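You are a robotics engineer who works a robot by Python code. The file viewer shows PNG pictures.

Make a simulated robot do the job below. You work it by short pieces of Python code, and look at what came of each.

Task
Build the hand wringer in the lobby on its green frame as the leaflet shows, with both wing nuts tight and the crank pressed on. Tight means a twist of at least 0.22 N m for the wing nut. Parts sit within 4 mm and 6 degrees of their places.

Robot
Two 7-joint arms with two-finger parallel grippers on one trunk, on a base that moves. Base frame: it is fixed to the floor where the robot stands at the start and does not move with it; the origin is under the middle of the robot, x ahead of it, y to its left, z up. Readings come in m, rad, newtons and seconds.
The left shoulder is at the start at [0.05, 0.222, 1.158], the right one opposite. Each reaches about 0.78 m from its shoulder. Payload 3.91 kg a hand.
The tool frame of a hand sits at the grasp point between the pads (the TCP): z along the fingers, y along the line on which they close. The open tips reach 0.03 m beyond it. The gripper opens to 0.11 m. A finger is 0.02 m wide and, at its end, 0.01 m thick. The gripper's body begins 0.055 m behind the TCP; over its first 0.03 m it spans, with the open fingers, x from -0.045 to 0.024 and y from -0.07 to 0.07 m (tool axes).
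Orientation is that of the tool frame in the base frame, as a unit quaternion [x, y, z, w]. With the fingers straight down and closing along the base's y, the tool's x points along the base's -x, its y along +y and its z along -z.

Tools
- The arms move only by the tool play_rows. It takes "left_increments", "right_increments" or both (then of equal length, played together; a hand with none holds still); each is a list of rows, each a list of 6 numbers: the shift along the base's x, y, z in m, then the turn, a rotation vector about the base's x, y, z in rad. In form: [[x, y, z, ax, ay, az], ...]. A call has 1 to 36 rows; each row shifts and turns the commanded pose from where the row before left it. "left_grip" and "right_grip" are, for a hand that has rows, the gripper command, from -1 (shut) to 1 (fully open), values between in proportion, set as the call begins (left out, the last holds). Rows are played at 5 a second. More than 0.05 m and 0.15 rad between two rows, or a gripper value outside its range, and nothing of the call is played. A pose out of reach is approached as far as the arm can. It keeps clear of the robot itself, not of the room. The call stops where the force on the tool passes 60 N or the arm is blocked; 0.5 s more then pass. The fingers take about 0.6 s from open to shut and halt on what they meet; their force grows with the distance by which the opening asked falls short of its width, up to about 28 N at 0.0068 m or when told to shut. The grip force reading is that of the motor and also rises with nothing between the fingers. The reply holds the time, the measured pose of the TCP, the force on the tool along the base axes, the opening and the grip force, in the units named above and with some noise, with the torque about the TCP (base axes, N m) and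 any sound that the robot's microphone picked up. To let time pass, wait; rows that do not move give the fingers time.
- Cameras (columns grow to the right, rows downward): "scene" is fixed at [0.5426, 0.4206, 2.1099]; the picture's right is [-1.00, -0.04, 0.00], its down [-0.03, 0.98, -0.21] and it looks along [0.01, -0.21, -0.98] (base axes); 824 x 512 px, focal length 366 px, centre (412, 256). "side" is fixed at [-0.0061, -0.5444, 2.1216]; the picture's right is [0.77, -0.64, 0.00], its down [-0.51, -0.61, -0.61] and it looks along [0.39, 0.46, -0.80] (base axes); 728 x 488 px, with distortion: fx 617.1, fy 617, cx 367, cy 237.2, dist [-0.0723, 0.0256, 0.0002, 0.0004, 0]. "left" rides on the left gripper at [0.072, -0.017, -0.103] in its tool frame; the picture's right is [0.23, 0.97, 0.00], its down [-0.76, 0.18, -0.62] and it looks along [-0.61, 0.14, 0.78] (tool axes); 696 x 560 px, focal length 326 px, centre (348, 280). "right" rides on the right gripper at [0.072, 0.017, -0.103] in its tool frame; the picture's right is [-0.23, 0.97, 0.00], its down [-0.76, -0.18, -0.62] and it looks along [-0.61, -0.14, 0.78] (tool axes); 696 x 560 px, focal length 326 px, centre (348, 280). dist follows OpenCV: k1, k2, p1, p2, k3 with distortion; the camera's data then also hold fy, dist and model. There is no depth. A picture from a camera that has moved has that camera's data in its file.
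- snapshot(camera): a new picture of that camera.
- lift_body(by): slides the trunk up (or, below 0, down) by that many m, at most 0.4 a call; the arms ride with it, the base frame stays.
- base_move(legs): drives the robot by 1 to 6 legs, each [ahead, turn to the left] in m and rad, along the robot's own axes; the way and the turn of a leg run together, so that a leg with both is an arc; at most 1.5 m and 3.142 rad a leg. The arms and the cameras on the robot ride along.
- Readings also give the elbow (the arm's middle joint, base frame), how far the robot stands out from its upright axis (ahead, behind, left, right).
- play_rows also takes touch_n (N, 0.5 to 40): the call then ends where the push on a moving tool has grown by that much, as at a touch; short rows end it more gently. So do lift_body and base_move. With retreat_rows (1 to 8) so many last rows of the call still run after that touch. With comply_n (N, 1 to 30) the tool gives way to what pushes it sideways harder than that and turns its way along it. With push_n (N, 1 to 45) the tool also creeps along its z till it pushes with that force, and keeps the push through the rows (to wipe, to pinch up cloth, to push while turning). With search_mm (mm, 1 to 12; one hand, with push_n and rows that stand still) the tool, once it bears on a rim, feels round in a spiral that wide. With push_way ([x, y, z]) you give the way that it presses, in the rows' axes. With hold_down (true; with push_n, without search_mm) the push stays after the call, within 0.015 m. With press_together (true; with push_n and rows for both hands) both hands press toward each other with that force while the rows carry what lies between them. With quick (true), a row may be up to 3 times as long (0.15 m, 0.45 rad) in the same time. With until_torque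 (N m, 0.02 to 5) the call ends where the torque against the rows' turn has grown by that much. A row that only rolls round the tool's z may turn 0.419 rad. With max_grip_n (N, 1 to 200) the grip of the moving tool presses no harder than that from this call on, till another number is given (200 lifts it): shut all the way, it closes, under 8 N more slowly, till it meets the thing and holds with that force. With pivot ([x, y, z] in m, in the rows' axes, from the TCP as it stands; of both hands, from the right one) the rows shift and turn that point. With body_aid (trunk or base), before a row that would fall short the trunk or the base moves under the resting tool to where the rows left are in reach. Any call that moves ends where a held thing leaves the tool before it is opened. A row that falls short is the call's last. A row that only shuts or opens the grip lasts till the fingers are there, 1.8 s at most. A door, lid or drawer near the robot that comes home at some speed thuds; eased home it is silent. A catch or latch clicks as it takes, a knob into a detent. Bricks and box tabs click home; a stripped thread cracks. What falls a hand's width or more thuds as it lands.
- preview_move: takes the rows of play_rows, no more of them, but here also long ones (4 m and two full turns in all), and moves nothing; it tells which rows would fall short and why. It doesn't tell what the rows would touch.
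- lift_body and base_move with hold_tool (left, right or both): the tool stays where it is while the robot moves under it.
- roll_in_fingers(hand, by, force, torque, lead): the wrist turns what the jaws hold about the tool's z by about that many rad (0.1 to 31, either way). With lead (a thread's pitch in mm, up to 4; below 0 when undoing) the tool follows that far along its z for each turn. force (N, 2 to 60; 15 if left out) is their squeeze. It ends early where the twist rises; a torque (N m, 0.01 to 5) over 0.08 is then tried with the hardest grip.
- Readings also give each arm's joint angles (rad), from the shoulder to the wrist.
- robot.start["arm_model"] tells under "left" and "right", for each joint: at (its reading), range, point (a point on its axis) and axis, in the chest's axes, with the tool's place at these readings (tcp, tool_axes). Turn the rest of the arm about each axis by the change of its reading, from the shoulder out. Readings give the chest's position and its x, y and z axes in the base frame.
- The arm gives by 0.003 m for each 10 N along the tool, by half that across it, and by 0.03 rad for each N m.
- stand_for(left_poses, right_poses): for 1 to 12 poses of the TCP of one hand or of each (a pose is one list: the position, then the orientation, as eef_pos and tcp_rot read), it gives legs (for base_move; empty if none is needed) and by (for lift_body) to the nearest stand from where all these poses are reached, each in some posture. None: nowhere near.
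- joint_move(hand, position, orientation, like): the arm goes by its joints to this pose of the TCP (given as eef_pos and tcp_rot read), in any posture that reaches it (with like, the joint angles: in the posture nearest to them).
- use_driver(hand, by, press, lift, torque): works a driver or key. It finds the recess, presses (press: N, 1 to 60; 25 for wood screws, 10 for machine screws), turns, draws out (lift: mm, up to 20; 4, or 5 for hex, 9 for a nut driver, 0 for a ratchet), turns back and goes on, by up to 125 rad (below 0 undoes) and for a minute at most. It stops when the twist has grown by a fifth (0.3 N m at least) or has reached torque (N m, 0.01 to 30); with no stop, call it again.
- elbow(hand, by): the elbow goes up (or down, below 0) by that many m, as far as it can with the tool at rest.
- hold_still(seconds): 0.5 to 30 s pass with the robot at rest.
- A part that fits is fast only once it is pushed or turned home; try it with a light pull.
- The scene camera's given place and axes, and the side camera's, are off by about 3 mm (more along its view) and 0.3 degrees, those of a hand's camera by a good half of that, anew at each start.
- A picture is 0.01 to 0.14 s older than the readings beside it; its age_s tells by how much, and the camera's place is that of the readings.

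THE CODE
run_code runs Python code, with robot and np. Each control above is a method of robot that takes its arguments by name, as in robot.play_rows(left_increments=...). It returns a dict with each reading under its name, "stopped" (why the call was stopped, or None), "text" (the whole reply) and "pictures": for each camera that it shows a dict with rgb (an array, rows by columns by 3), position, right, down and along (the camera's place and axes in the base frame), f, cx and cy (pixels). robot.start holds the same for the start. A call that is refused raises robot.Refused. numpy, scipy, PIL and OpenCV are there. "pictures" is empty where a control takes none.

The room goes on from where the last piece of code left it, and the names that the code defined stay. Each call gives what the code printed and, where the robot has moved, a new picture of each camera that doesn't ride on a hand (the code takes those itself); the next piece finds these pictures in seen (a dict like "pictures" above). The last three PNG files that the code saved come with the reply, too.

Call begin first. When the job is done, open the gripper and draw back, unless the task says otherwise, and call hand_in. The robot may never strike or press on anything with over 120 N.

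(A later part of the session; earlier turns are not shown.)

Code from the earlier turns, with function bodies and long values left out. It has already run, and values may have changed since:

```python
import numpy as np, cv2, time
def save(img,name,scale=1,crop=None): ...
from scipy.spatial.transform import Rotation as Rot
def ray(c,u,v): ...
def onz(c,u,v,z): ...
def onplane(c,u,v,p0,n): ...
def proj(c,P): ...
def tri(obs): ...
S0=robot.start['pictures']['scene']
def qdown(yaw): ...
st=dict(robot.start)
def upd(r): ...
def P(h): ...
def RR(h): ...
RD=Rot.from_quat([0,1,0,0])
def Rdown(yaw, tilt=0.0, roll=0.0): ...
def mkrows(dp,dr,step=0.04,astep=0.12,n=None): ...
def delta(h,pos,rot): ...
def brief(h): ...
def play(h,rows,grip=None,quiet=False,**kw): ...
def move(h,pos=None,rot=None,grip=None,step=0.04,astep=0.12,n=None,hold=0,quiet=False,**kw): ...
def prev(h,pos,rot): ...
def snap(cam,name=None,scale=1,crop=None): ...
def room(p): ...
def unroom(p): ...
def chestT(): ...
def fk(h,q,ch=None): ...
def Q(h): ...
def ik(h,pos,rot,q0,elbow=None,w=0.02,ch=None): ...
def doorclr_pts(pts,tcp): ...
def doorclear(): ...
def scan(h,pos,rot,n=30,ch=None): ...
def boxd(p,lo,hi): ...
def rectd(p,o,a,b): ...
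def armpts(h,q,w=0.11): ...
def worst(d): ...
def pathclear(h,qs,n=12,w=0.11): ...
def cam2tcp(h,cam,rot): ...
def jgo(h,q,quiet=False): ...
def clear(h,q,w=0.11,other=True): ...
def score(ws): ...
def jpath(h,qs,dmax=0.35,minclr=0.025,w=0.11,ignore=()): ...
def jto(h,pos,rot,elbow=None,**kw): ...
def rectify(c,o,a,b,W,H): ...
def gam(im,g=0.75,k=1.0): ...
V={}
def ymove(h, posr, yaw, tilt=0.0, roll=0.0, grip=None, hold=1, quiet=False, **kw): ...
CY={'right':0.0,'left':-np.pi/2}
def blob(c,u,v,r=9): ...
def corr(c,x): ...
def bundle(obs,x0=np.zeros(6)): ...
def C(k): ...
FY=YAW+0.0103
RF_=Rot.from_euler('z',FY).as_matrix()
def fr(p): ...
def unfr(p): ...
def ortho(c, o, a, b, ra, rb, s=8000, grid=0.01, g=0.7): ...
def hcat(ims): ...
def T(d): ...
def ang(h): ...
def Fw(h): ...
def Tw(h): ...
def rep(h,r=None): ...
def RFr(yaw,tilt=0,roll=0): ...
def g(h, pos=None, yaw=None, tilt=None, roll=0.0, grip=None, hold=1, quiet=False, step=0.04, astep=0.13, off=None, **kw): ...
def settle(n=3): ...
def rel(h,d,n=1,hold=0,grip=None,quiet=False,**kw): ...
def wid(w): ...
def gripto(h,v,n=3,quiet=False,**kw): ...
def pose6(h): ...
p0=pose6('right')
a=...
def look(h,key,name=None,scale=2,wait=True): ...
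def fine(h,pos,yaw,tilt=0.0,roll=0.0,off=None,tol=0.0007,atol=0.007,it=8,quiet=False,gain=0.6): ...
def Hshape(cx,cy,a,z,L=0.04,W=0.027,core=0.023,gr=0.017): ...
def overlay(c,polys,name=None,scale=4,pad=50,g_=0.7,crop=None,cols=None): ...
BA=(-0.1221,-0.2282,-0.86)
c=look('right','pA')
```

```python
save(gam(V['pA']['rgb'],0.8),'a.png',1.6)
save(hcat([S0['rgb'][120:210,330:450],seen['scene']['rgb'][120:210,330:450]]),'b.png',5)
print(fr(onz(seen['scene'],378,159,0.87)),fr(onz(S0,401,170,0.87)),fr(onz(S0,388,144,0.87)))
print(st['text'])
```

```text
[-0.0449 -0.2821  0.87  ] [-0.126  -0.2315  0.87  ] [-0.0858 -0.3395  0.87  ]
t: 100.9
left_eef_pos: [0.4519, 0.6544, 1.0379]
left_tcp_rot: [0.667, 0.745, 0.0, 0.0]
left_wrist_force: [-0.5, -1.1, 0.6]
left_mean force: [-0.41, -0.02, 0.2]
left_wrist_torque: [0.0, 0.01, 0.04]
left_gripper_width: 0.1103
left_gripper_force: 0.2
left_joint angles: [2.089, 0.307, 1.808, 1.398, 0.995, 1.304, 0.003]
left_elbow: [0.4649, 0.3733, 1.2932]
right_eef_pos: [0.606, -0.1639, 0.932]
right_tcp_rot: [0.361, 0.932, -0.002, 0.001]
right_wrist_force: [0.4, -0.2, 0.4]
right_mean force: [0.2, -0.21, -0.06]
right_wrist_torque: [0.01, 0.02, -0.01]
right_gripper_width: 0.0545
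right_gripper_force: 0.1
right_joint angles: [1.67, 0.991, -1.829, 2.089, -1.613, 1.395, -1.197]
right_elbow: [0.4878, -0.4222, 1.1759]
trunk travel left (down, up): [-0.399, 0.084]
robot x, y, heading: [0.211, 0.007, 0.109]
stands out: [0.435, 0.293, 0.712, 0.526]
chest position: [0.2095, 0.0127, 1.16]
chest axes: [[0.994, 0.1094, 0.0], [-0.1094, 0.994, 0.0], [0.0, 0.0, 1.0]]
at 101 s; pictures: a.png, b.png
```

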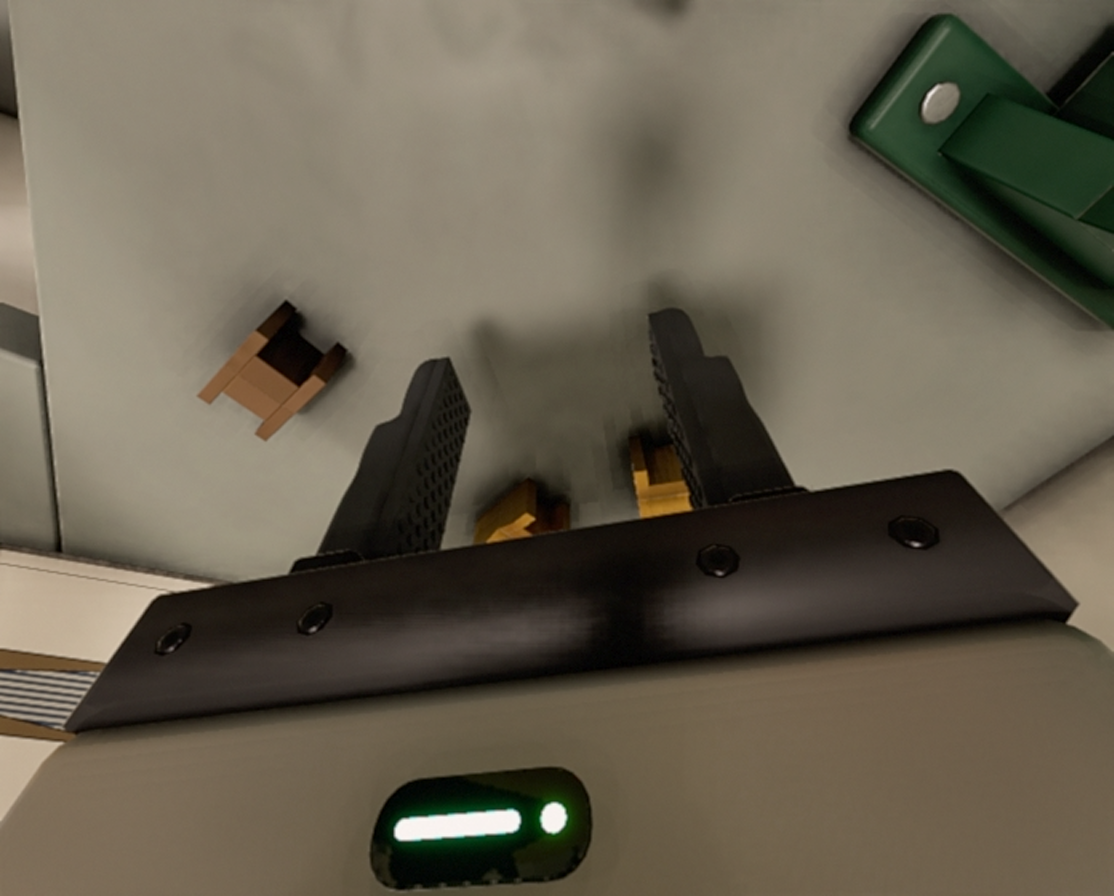

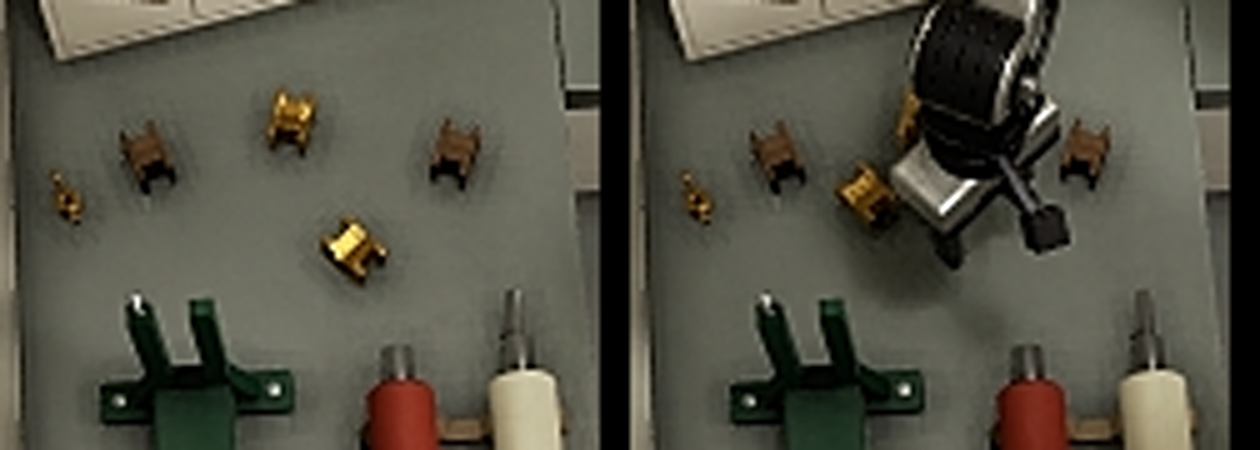

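```python
g('right',[-0.10,-0.24,0.97],-0.86,0,quiet=True)
g('right',[-0.045,-0.282,0.95],-0.86,0)
c=look('right','pA2','a.png',2)
save(ortho(c,(0,0,0.875),(1,0,0),(0,-1,0),(-0.11,0.0),(0.25,0.37),8000),'b.png')
```

```text
right fr p=[-0.0428 -0.2821  0.951 ] ang=[-0.859  0.003 -0.001] F=[ 0.3  0.1 -0.8] T=[ 0.02 -0.01 -0.01] w=0.0545 gf=0.1 stop=None clr=('frame', 0.055)
at 103 s; pictures: scene, side, a.png, b.png
```

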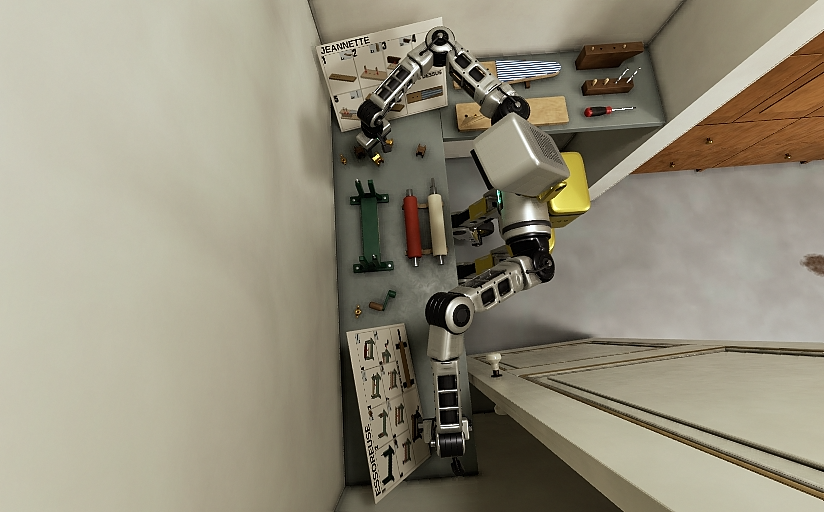

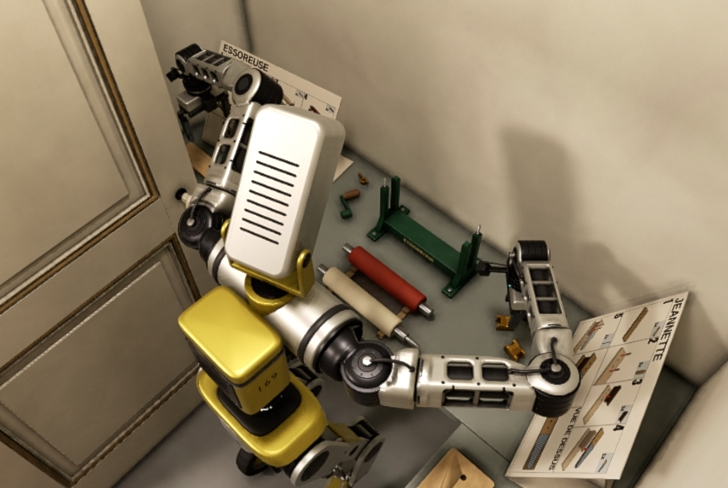

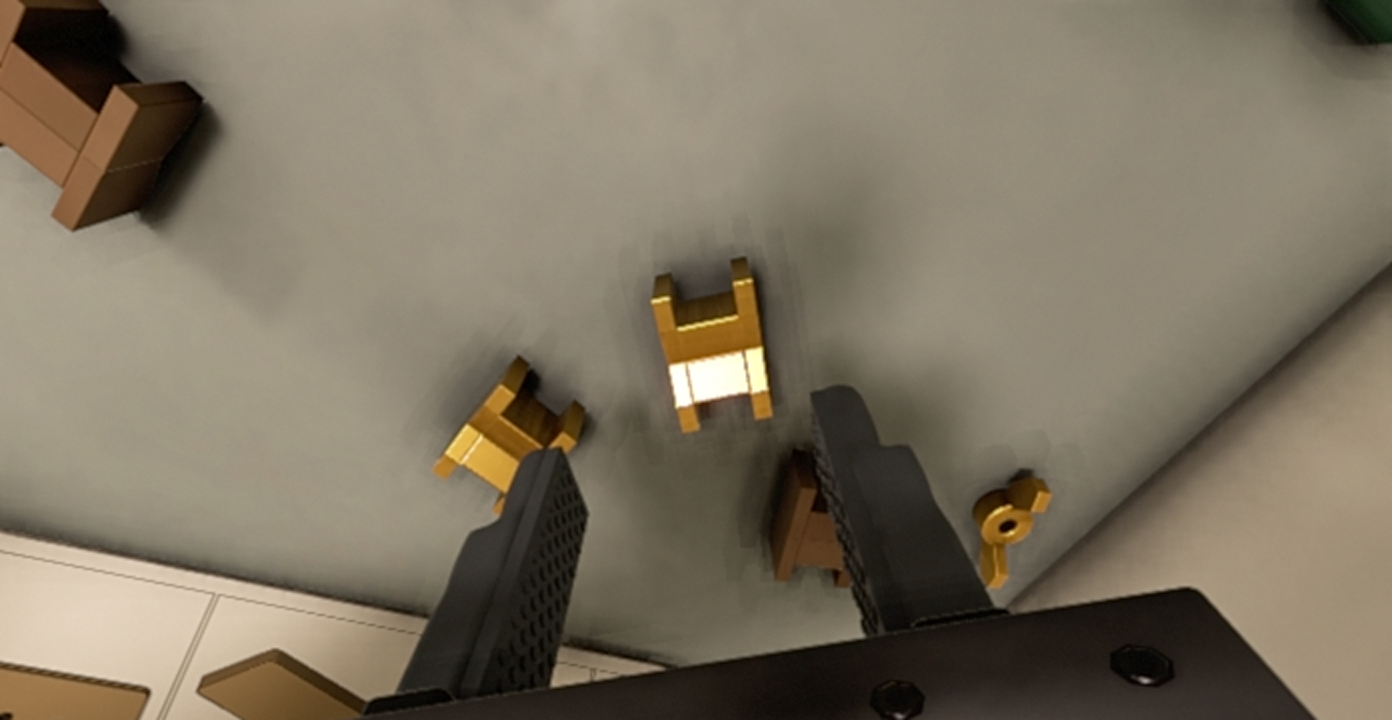

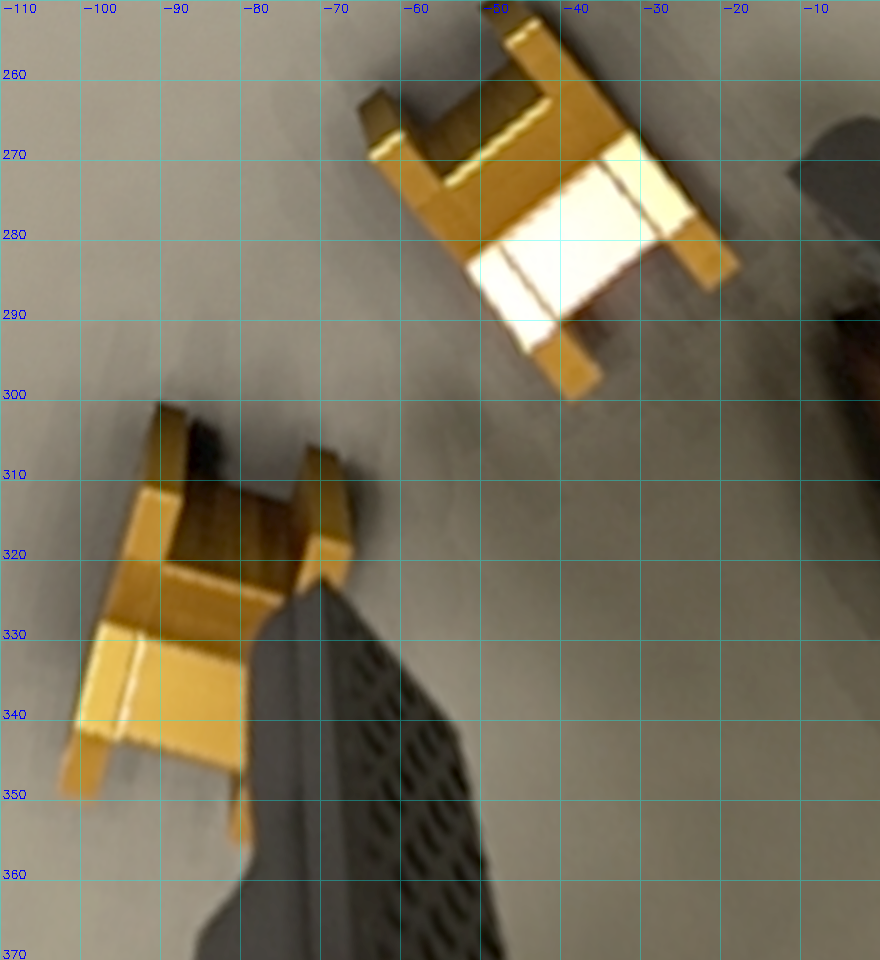

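```python
BA=(-0.0408,-0.2762,-0.884)
g('right',[BA[0],BA[1],0.915],BA[2],0,grip=wid(0.044),quiet=True)
fine('right',[BA[0],BA[1],0.913],BA[2],tol=0.001)
c=look('right','pA3'); a=overlay(c,[Hshape(*BA,0.875)],None,4,50)
rel('right',[0,0,0.885-fr(P('right'))[2]],n=4,hold=1,touch_n=5)
gripto('right',-1,4)
c=look('right','pA4'); b=overlay(c,[Hshape(*BA,0.875)],None,4,50)
rel('right',[0,0,0.05],n=3,hold=3); print(st.get('right_mean force'))
save(hcat([a,b]),'a.png')
```

```text
fine 2 [-0.01 -0.41  1.2 ] 0.0045
right fr p=[-0.0424 -0.2765  0.8836] ang=[-0.885  0.005 -0.002] F=[-0.1  1.2 -0.3] T=[0.   0.01 0.01] w=0.0437 gf=0.0 stop=None clr=('table', -0.003)
right fr p=[-0.0427 -0.2771  0.8841] ang=[-0.885  0.005 -0.002] F=[-0.4  0.1 -0.8] T=[-0.04  0.    0.03] w=0.0270 gf=28.2 stop=None clr=('table', -0.003)
right fr p=[-0.0425 -0.2763  0.9323] ang=[-0.885  0.004 -0.   ] F=[-0.6 -0.  -2.1] T=[-0.03  0.02  0.  ] w=0.0270 gf=27.9 stop=None clr=('frame', 0.043)
[-0.31, -0.23, -0.97]
at 110 s; pictures: scene, side, a.png
```

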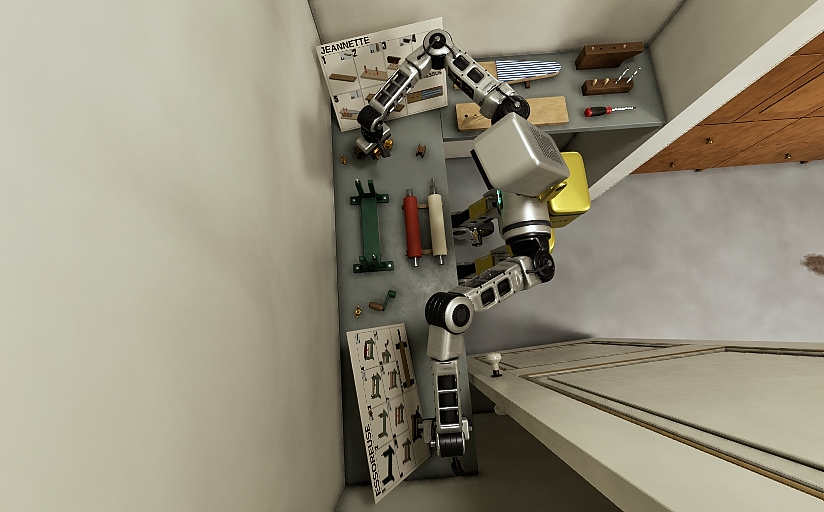

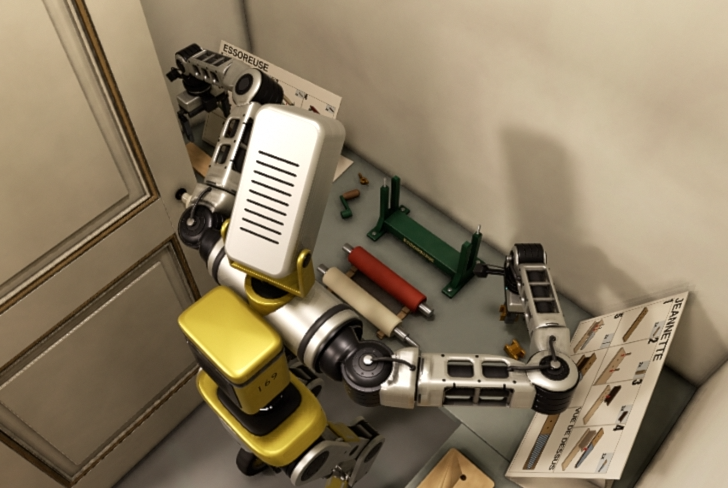

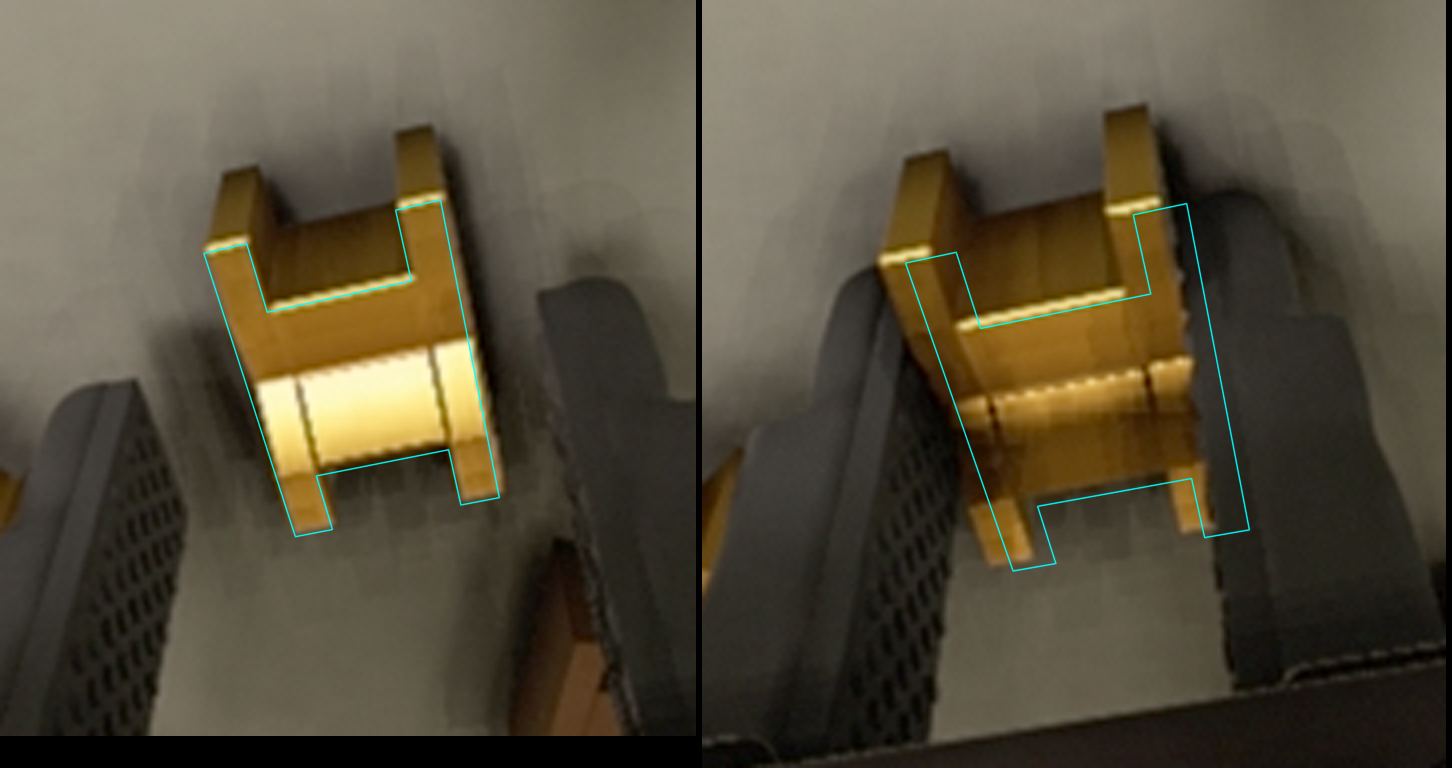

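```python
g('right',[-0.03,-0.25,0.99],-1.2,0,quiet=True)
g('right',[-0.02,-0.24,0.99],-np.pi,0,quiet=True)
g('right',[-0.005,-0.228,0.90],-np.pi,0,quiet=True)
fine('right',[-0.005,-0.228,0.895],-np.pi,tol=0.001)
rel('right',[0,0,-0.016],n=8,touch_n=3)
gripto('right',wid(0.046),3)
c=look('right','sA'); p=fr(P('right')); 
overlay(c,[Hshape(p[0],p[1],0,0.875)],'a.png',5,50);
print(clear('right',Q('right'),0.046))
TH=0.96
for pos in [(-0.005,-0.228,0.867),(0,-0.125,1.06),(0,-0.125,0.915),(0,0.125,1.06),(0,0.125,0.915)]:
    rot=RFr(-np.pi,-TH); tcp=unfr(pos)-rot.apply([0,0,0.018]); q,ep,er,pts=ik('right',tcp,rot,Q('right'),unroom((0.45,-0.42,1.17)),w=0.005); print(q,round(ep,4),room(pts[3]),clear('right',q,0.03))
```

```text
fine 4 [-0.52  0.75  0.  ] 0.0063
right fr p=[-0.0067 -0.227   0.8848] ang=[-3.14  -0.006  0.   ] F=[ 0.6 -0.5 -0.2] T=[ 0.02  0.02 -0.01] w=0.0270 gf=28.5 stop=stopped in row 7 (right hand): the force on the tool changed by as much as was asked; the commanded pose now lies on the row's line, as far along as the tool got clr=('table', -0.003)
   >> stopped in row 7 (right hand): the force on the tool changed by as much as was asked; the commanded pose now lies on the row's line, as far along as the tool got
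right fr p=[-0.0067 -0.227   0.8848] ang=[-3.14  -0.006  0.   ] F=[ 0.3 -0.4 -1.2] T=[0.01 0.02 0.03] w=0.0460 gf=0.1 stop=None clr=('table', -0.003)
{'door': 0.693, 'knob': 0.641, 'wall': 0.028, 'rwall': 0.217, 'lwall': 0.937, 'table': -0.003, 'leaf': 0.479, 'leafJ': 0.127, 'frame': 0.007, 'other': 0.379, 'head': 0.256}
[ 1.2632  1.0079 -1.7458  2.0737 -2.8323  1.0405  1.5047] 0.0198 [ 0.4246 -0.4742  1.1098] {'door': 0.683, 'knob': 0.628, 'wall': 0.105, 'rwall': 0.158, 'lwall': 0.939, 'table': 0.014, 'leaf': 0.477, 'leafJ': 0.065, 'frame': 0.015, 'other': 0.388, 'head': 0.181}
[ 1.6267  0.719  -1.5804  2.2133 -2.4795  1.4989  1.5246] 0.0 [ 0.4951 -0.4139  1.1792] {'door': 0.582, 'knob': 0.539, 'wall': 0.11, 'rwall': 0.218, 'lwall': 0.834, 'table': 0.192, 'leaf': 0.396, 'leafJ': 0.139, 'frame': 0.017, 'other': 0.323, 'head': 0.131}
[ 1.6256  0.5821 -2.1271  2.102  -2.8323  1.2962  1.9614] 0.0 [ 0.5164 -0.3824  1.1698] {'door': 0.582, 'knob': 0.523, 'wall': 0.11, 'rwall': 0.25, 'lwall': 0.834, 'table': 0.047, 'leaf': 0.375, 'leafJ': 0.157, 'frame': -0.012, 'other': 0.353, 'head': 0.131}
[ 1.6577 -0.1578 -1.6066  1.5313 -2.4377  1.6312  1.6694] 0.0 [ 0.5476 -0.1664  1.1907] {'door': 0.341, 'knob': 0.338, 'wall': 0.113, 'rwall': 0.422, 'lwall': 0.584, 'table': 0.192, 'leaf': 0.167, 'leafJ': 0.344, 'frame': 0.017, 'other': 0.109, 'head': 0.127}
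[ 1.3709 -0.1877 -1.8196  1.4285 -2.6988  1.5029  1.8081] 0.0 [ 0.5399 -0.1584  1.104 ] {'door': 0.341, 'knob': 0.293, 'wall': 0.113, 'rwall': 0.423, 'lwall': 0.584, 'table': 0.047, 'leaf': 0.129, 'leafJ': 0.31, 'frame': -0.012, 'other': 0.186, 'head': 0.118}
at 123 s; pictures: scene, side, a.png
```

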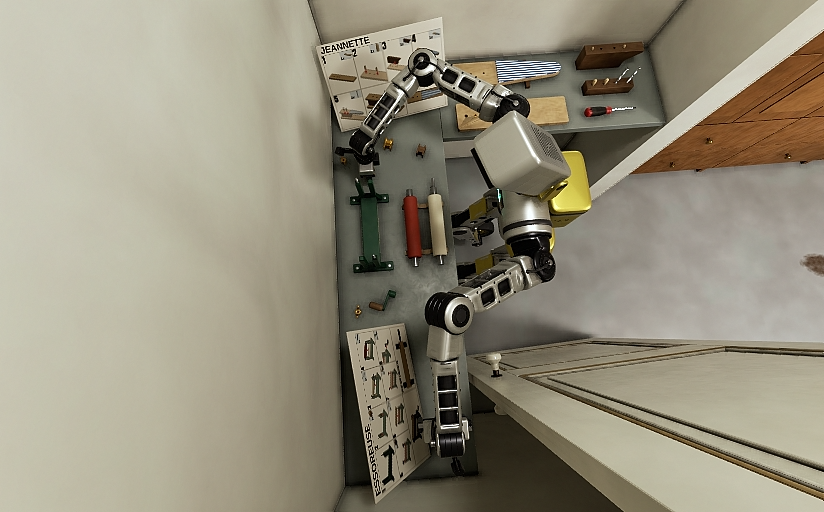

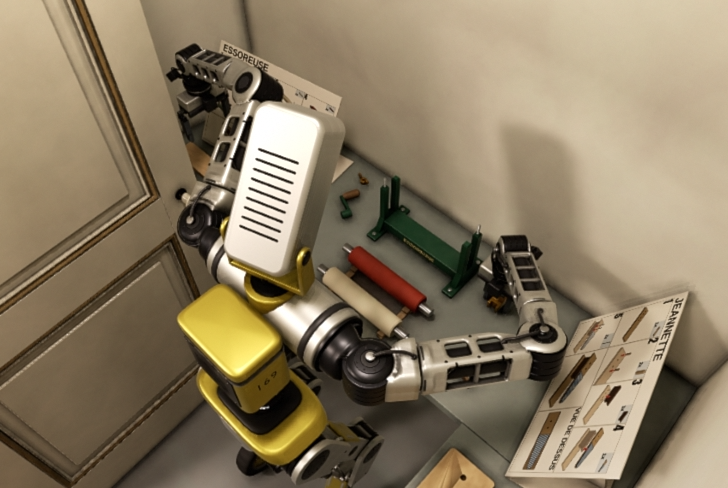

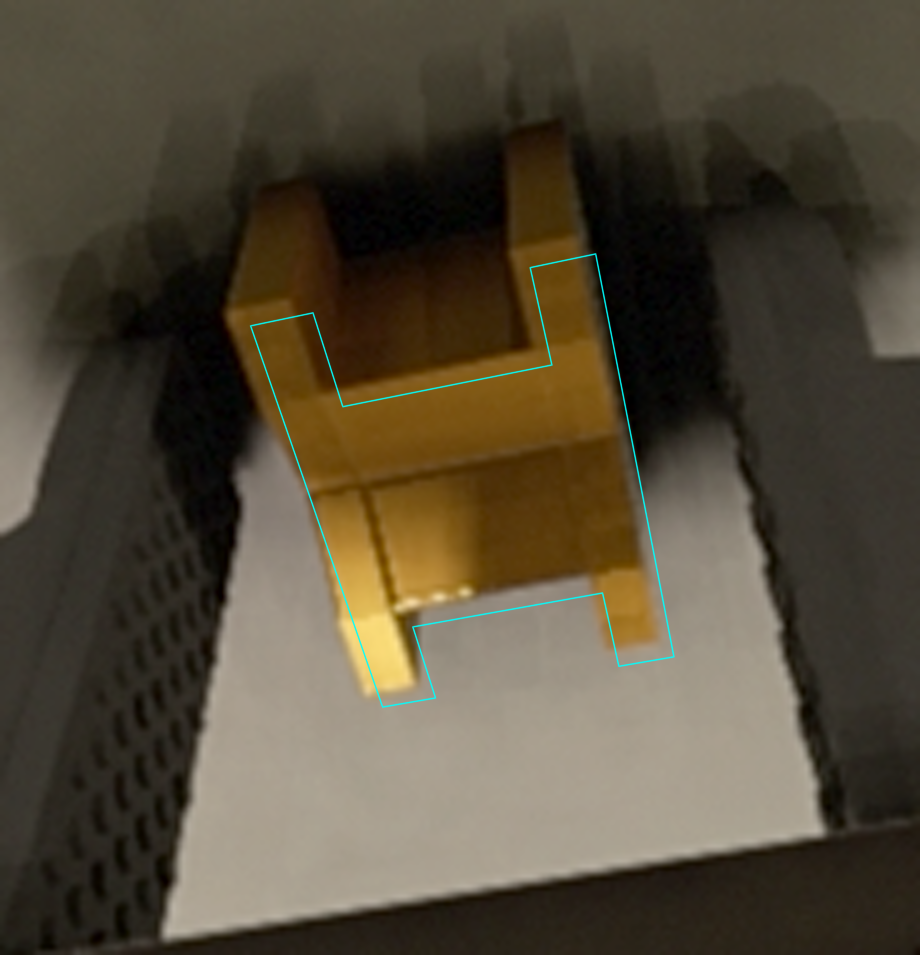

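```python
def hand_overlay(k,Rb,ob,zs=(0.0125,),name=None,scale=5,pad=40):
    # block pose in tool axes: rotation Rb, centre ob
    c=C(k); polys=[fr(c['tcp']+c['R'].apply(np.array(ob)+Rb.apply(Hshape(0,0,0,z)))) for z in zs]
    return overlay(c,polys,name,scale,pad)
k='pA4'; z=V[k]['tcp'][2]
a=hand_overlay(k,RD.inv(),(0,0,z-0.8625))
save(a,'a.png')
rel('right',[0,0,0.05],n=2,quiet=True)
g('right',[-0.09,-0.25,1.08],-np.pi,-0.4)
q0=Q('right'); print(q0)
rot=RFr(-np.pi,-TH); tcp=unfr((-0.03,-0.24,1.02))
qf,ep,er,pts=ik('right',tcp,rot,np.array([1.6,0.8,-1.6,2.1,0.6,-1.3,-1.6])); print(qf,ep,er)
for s in np.linspace(0,1,9):
    q=q0+(qf-q0)*s; print(fr(fk('right',q)[0]),worst(clear('right',q,0.046)))
```

```text
right fr p=[-0.0879 -0.2489  1.0826] ang=[-3.14  -0.397 -0.   ] F=[-0.   0.6  0.1] T=[-0.02 -0.01  0.  ] w=0.0460 gf=0.0 stop=None clr=('frame', 0.078)
[ 1.958  1.133 -1.648  2.189 -1.621  1.501  1.047]
[ 1.5516  1.177  -1.6855  2.3421  0.527  -1.1851 -1.7378] 6.124977942992858e-07 1.540754806528971e-06
[-0.0871 -0.2498  1.0816] ('frame', 0.078)
[-0.1116 -0.1709  1.0731] ('frame', 0.06)
[-0.1307 -0.1079  1.0969] ('frame', 0.07)
[-0.1287 -0.0718  1.1378] ('leafJ', 0.093)
[-0.1012 -0.0666  1.1729] ('leafJ', 0.089)
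[-0.0578 -0.0897  1.1811] ('frame', 0.083)
[-0.0185 -0.1329  1.1522] ('frame', 0.074)
[-0.0048 -0.1862  1.0921] ('frame', 0.054)
[-0.03 -0.24  1.02] ('frame', 0.051)
at 126 s; pictures: scene, side, a.png
```

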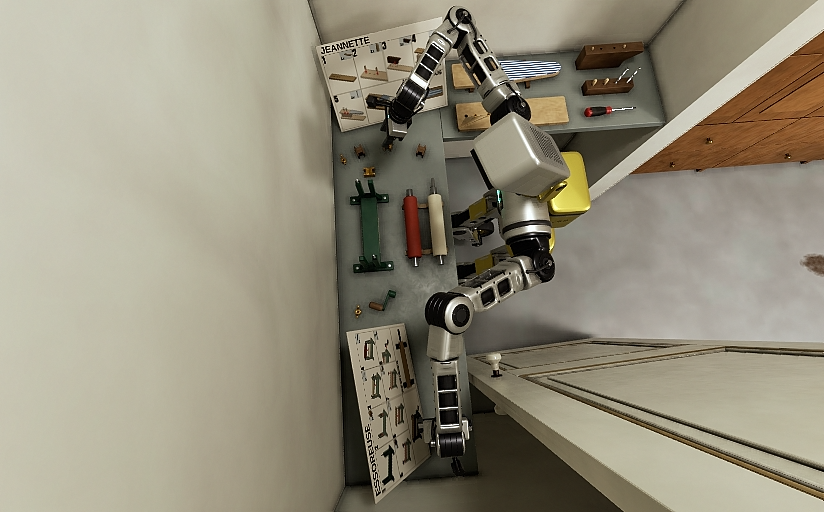

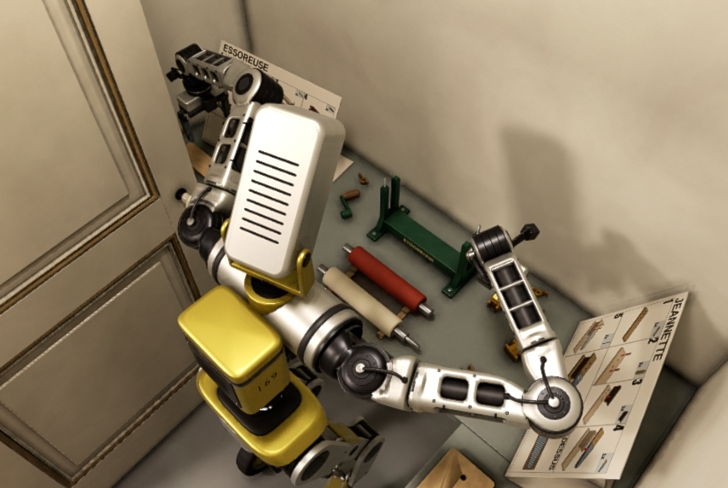

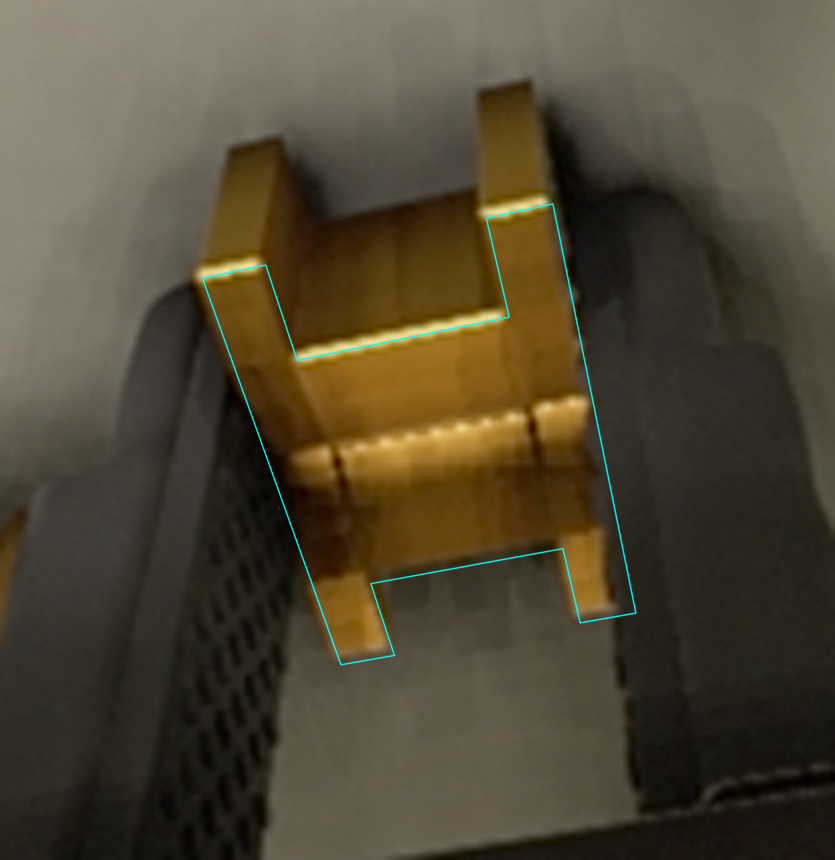

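```python
ok=jpath('right',[qf],w=0.046,dmax=0.4)
if ok:
    CY['right']=np.pi
    OFF=np.array([0,0,0.018])
    g('right',[-0.012,-0.226,0.915],np.pi,-TH,off=OFF)
    c=look('right','sA2')
    a=ortho(c,(0,0,0.875),(1,0,0),(0,-1,0),(-0.04,0.03),(0.195,0.255),10000)
    save(a,'a.png'); save(gam(c['rgb'][:360]),'b.png',1.5); print(clear('right',Q('right'),0.046),Q('right'))
```

```text
plan 7 steps, least clearance ('frame', 0.03)
right: p=[ 0.6991 -0.1673  1.016 ] ypr=[-3.0271  0.9623 -0.0012] F=[-0.5 -0.2  0.1] T=[0.02 0.   0.02] w=0.0460 gf=0.1 elb=[ 0.4406 -0.4561  1.1505] stop=None [ 1.56   1.178 -1.686  2.346  0.534 -1.189 -1.737] ('frame', 0.05)
right fr p=[-0.0283 -0.2252  0.9241] ang=[ 3.138 -0.962 -0.001] F=[-0.1 -0.5  0. ] T=[ 0.05 -0.01  0.03] w=0.0460 gf=0.0 stop=None clr=('frame', 0.031)
{'door': 0.673, 'knob': 0.615, 'wall': 0.123, 'rwall': 0.148, 'lwall': 0.935, 'table': 0.047, 'leaf': 0.476, 'leafJ': 0.06, 'frame': 0.031, 'other': 0.389, 'head': 0.15} [ 1.323  1.07  -1.775  2.238  0.197 -1.143 -1.555]
at 136 s; pictures: scene, side, a.png, b.png
```

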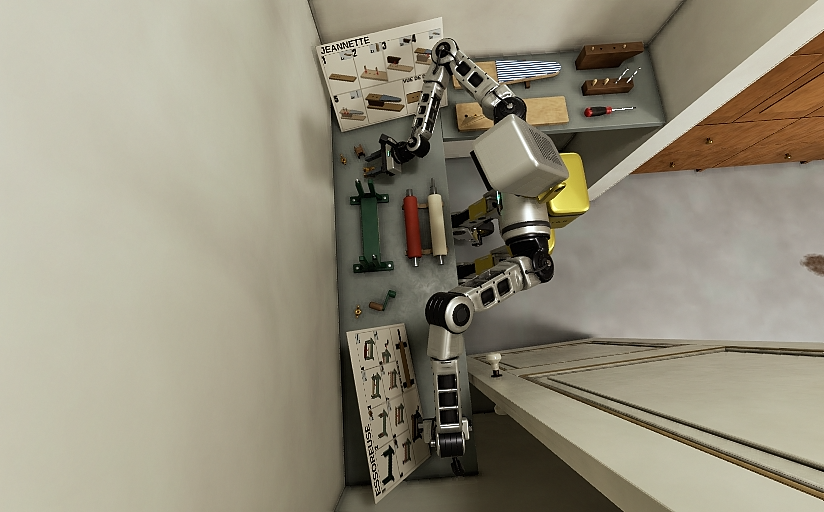

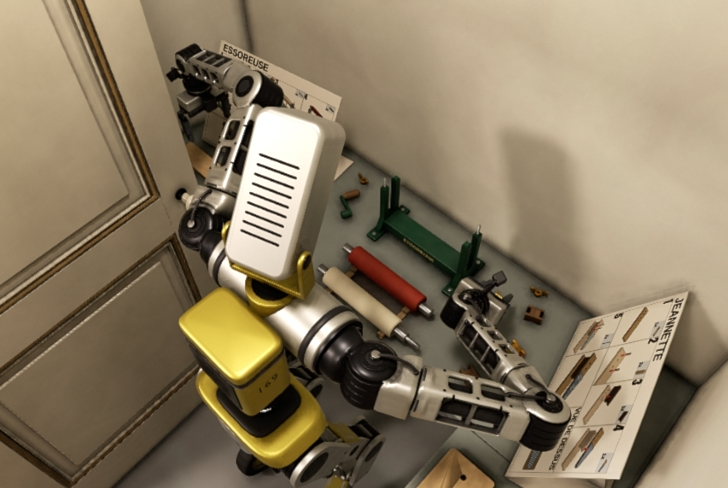

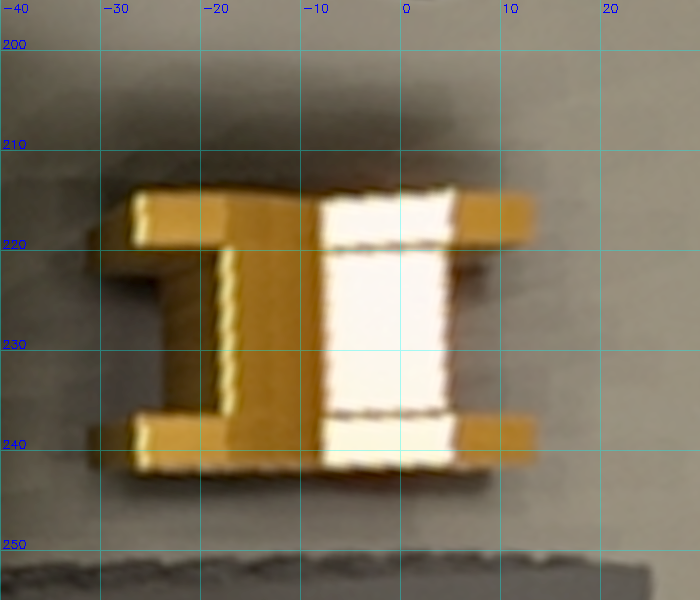

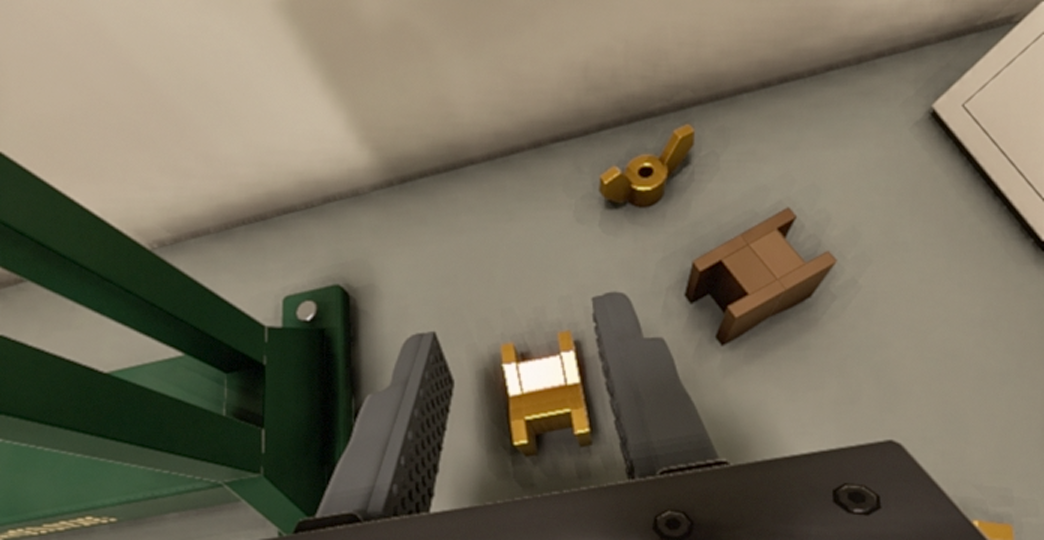

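```python
g('right',[-0.0065,-0.228,0.885],np.pi,-TH,off=OFF,quiet=True)
fine('right',[-0.0065,-0.228,0.882],np.pi,-TH,off=OFF,tol=0.001)
z=fr(P('right')+RR('right').apply(OFF))[2]
rel('right',[0,0,0.8685-z],n=4,hold=1,touch_n=4)
gripto('right',-1,4)
c=look('right','sA3'); print(fr(P('right')+RR('right').apply(OFF)))
a=ortho(c,(0,0,0.875),(1,0,0),(0,-1,0),(-0.04,0.03),(0.195,0.255),10000)
rel('right',[0,0,0.04],n=3,hold=1)
c=look('right','sA4'); dz=V['sA4']['tcp'][2]-V['sA3']['tcp'][2]
b=ortho(c,np.r_[(fr(V['sA4']['tcp'])-fr(V['sA3']['tcp']))[:2],0.875+dz],(1,0,0),(0,-1,0),(-0.04,0.03),(0.195,0.255),10000)
save(hcat([a,b]),'a.png')
```

```text
fine 2 [-0.09  0.58 -1.51] 0.0039
right fr p=[-0.0188 -0.2279  0.8775] ang=[ 3.138 -0.962 -0.001] F=[-0.3  0.6 -0.2] T=[ 0.    0.02 -0.02] w=0.0460 gf=0.1 stop=None clr=('table', -0.001)
right fr p=[-0.0187 -0.2278  0.8773] ang=[ 3.138 -0.962 -0.001] F=[-0.7  1.  -0.4] T=[-0.01 -0.06  0.07] w=0.0273 gf=28.0 stop=None clr=('table', -0.002)
[-0.0038 -0.2278  0.867 ]
right fr p=[-0.0186 -0.2268  0.9173] ang=[ 3.137 -0.958 -0.002] F=[ 0.5 -0.9 -1.7] T=[ 0.    0.01 -0.03] w=0.0273 gf=27.6 stop=None clr=('frame', 0.024)
at 142 s; pictures: scene, side, a.png
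```

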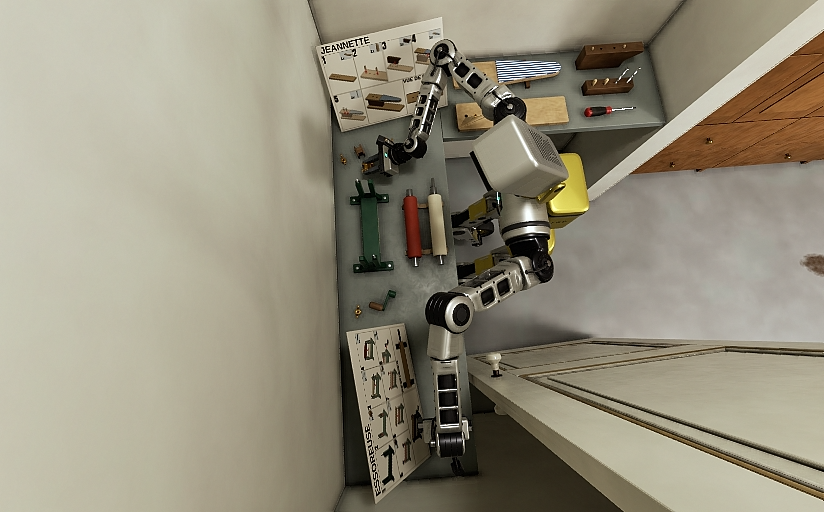

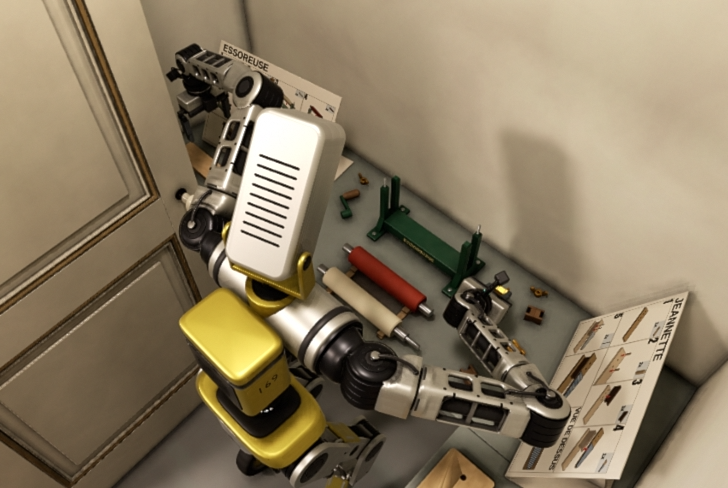

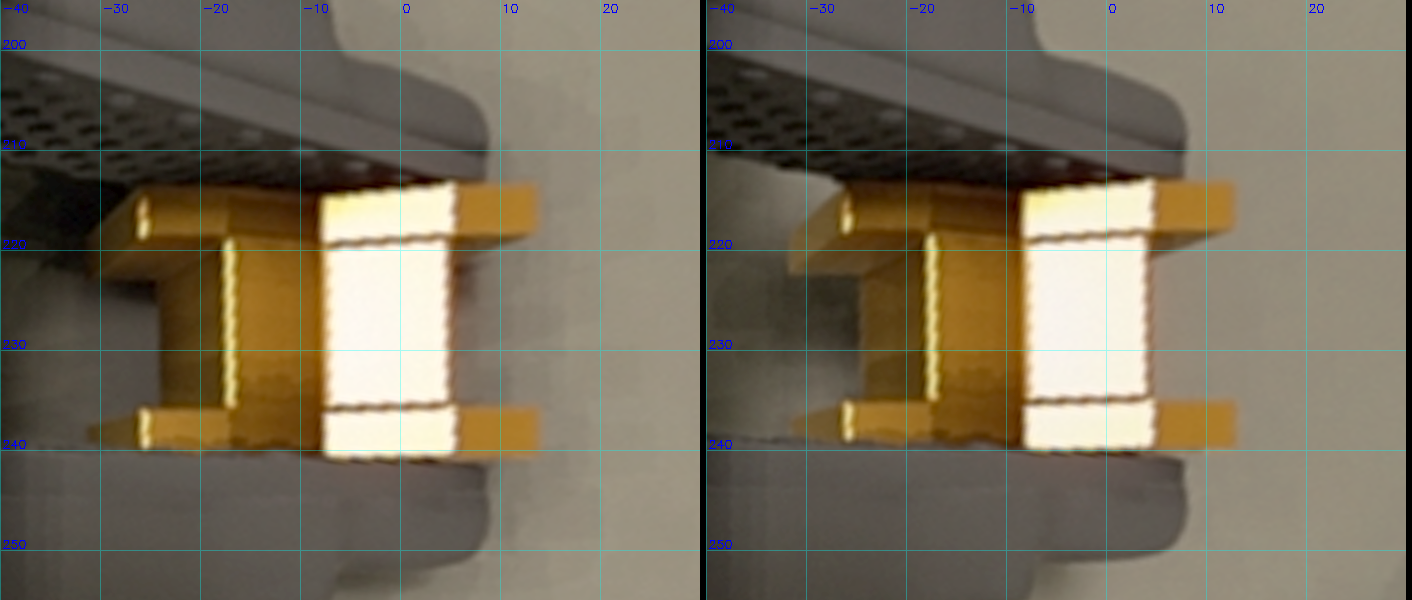

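```python
def tool_off(k,pf): 
    c=V[k]; return c['R'].inv().apply(unfr(pf)-c['tcp'])
def at(h,off): return fr(P(h)+RR(h).apply(off))
OB_=tool_off('sA3',(-0.0063,-0.2274,0.850)); print(OB_)
def sq(cx,cy,z,a,b=None):
    b=a if b is None else b
    return np.array([(cx-a,cy-b,z),(cx+a,cy-b,z),(cx+a,cy+b,z),(cx-a,cy+b,z),(cx-a,cy-b,z)])
def circ(cx,cy,z,r): 
    t=np.linspace(0,2*np.pi,25); return np.c_[cx+r*np.cos(t),cy+r*np.sin(t),np.full(25,z)]
def postpolys(s):
    v=s*0.125
    return [sq(-0.02,v,1.0135,0.0055),sq(0.02,v,1.0135,0.0055),sq(-0.02,v,1.009,0.008),sq(0.02,v,1.009,0.008),circ(-s*0.02,v,1.041,0.003)]
g('right',[-0.01,-0.225,1.065],np.pi,-TH,off=OB_,quiet=True)
g('right',[-0.03,-0.125,1.06],np.pi,-TH,off=OB_)
c=look('right','iR0'); p=at('right',OB_); print(p)
a=overlay(c,postpolys(-1)+[Hshape(p[0],p[1],0,p[2]+0.025)],None,4,40)
g('right',[0,-0.125,1.052],np.pi,-TH,off=OB_,quiet=True)
fine('right',[0,-0.125,1.046],np.pi,-TH,off=OB_)
c=look('right','iR1'); p=at('right',OB_); print(p)
b=overlay(c,postpolys(-1)+[Hshape(p[0],p[1],0,p[2]+0.025)],None,4,40)
save(hcat([a,b]),'a.png')
```

```text
[-0.0154 -0.0004  0.0257]
right fr p=[-0.0425 -0.1287  1.0896] ang=[ 3.134 -0.958 -0.003] F=[-0.4  0.1 -1.7] T=[-0.    0.05 -0.02] w=0.0273 gf=28.3 stop=None clr=('frame', 0.035)
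[-0.0304 -0.128   1.0621]
fine 8 [1.01 0.92 1.75] 0.0037
[-0.0009 -0.126   1.0441]
at 152 s; pictures: scene, side, a.png
```

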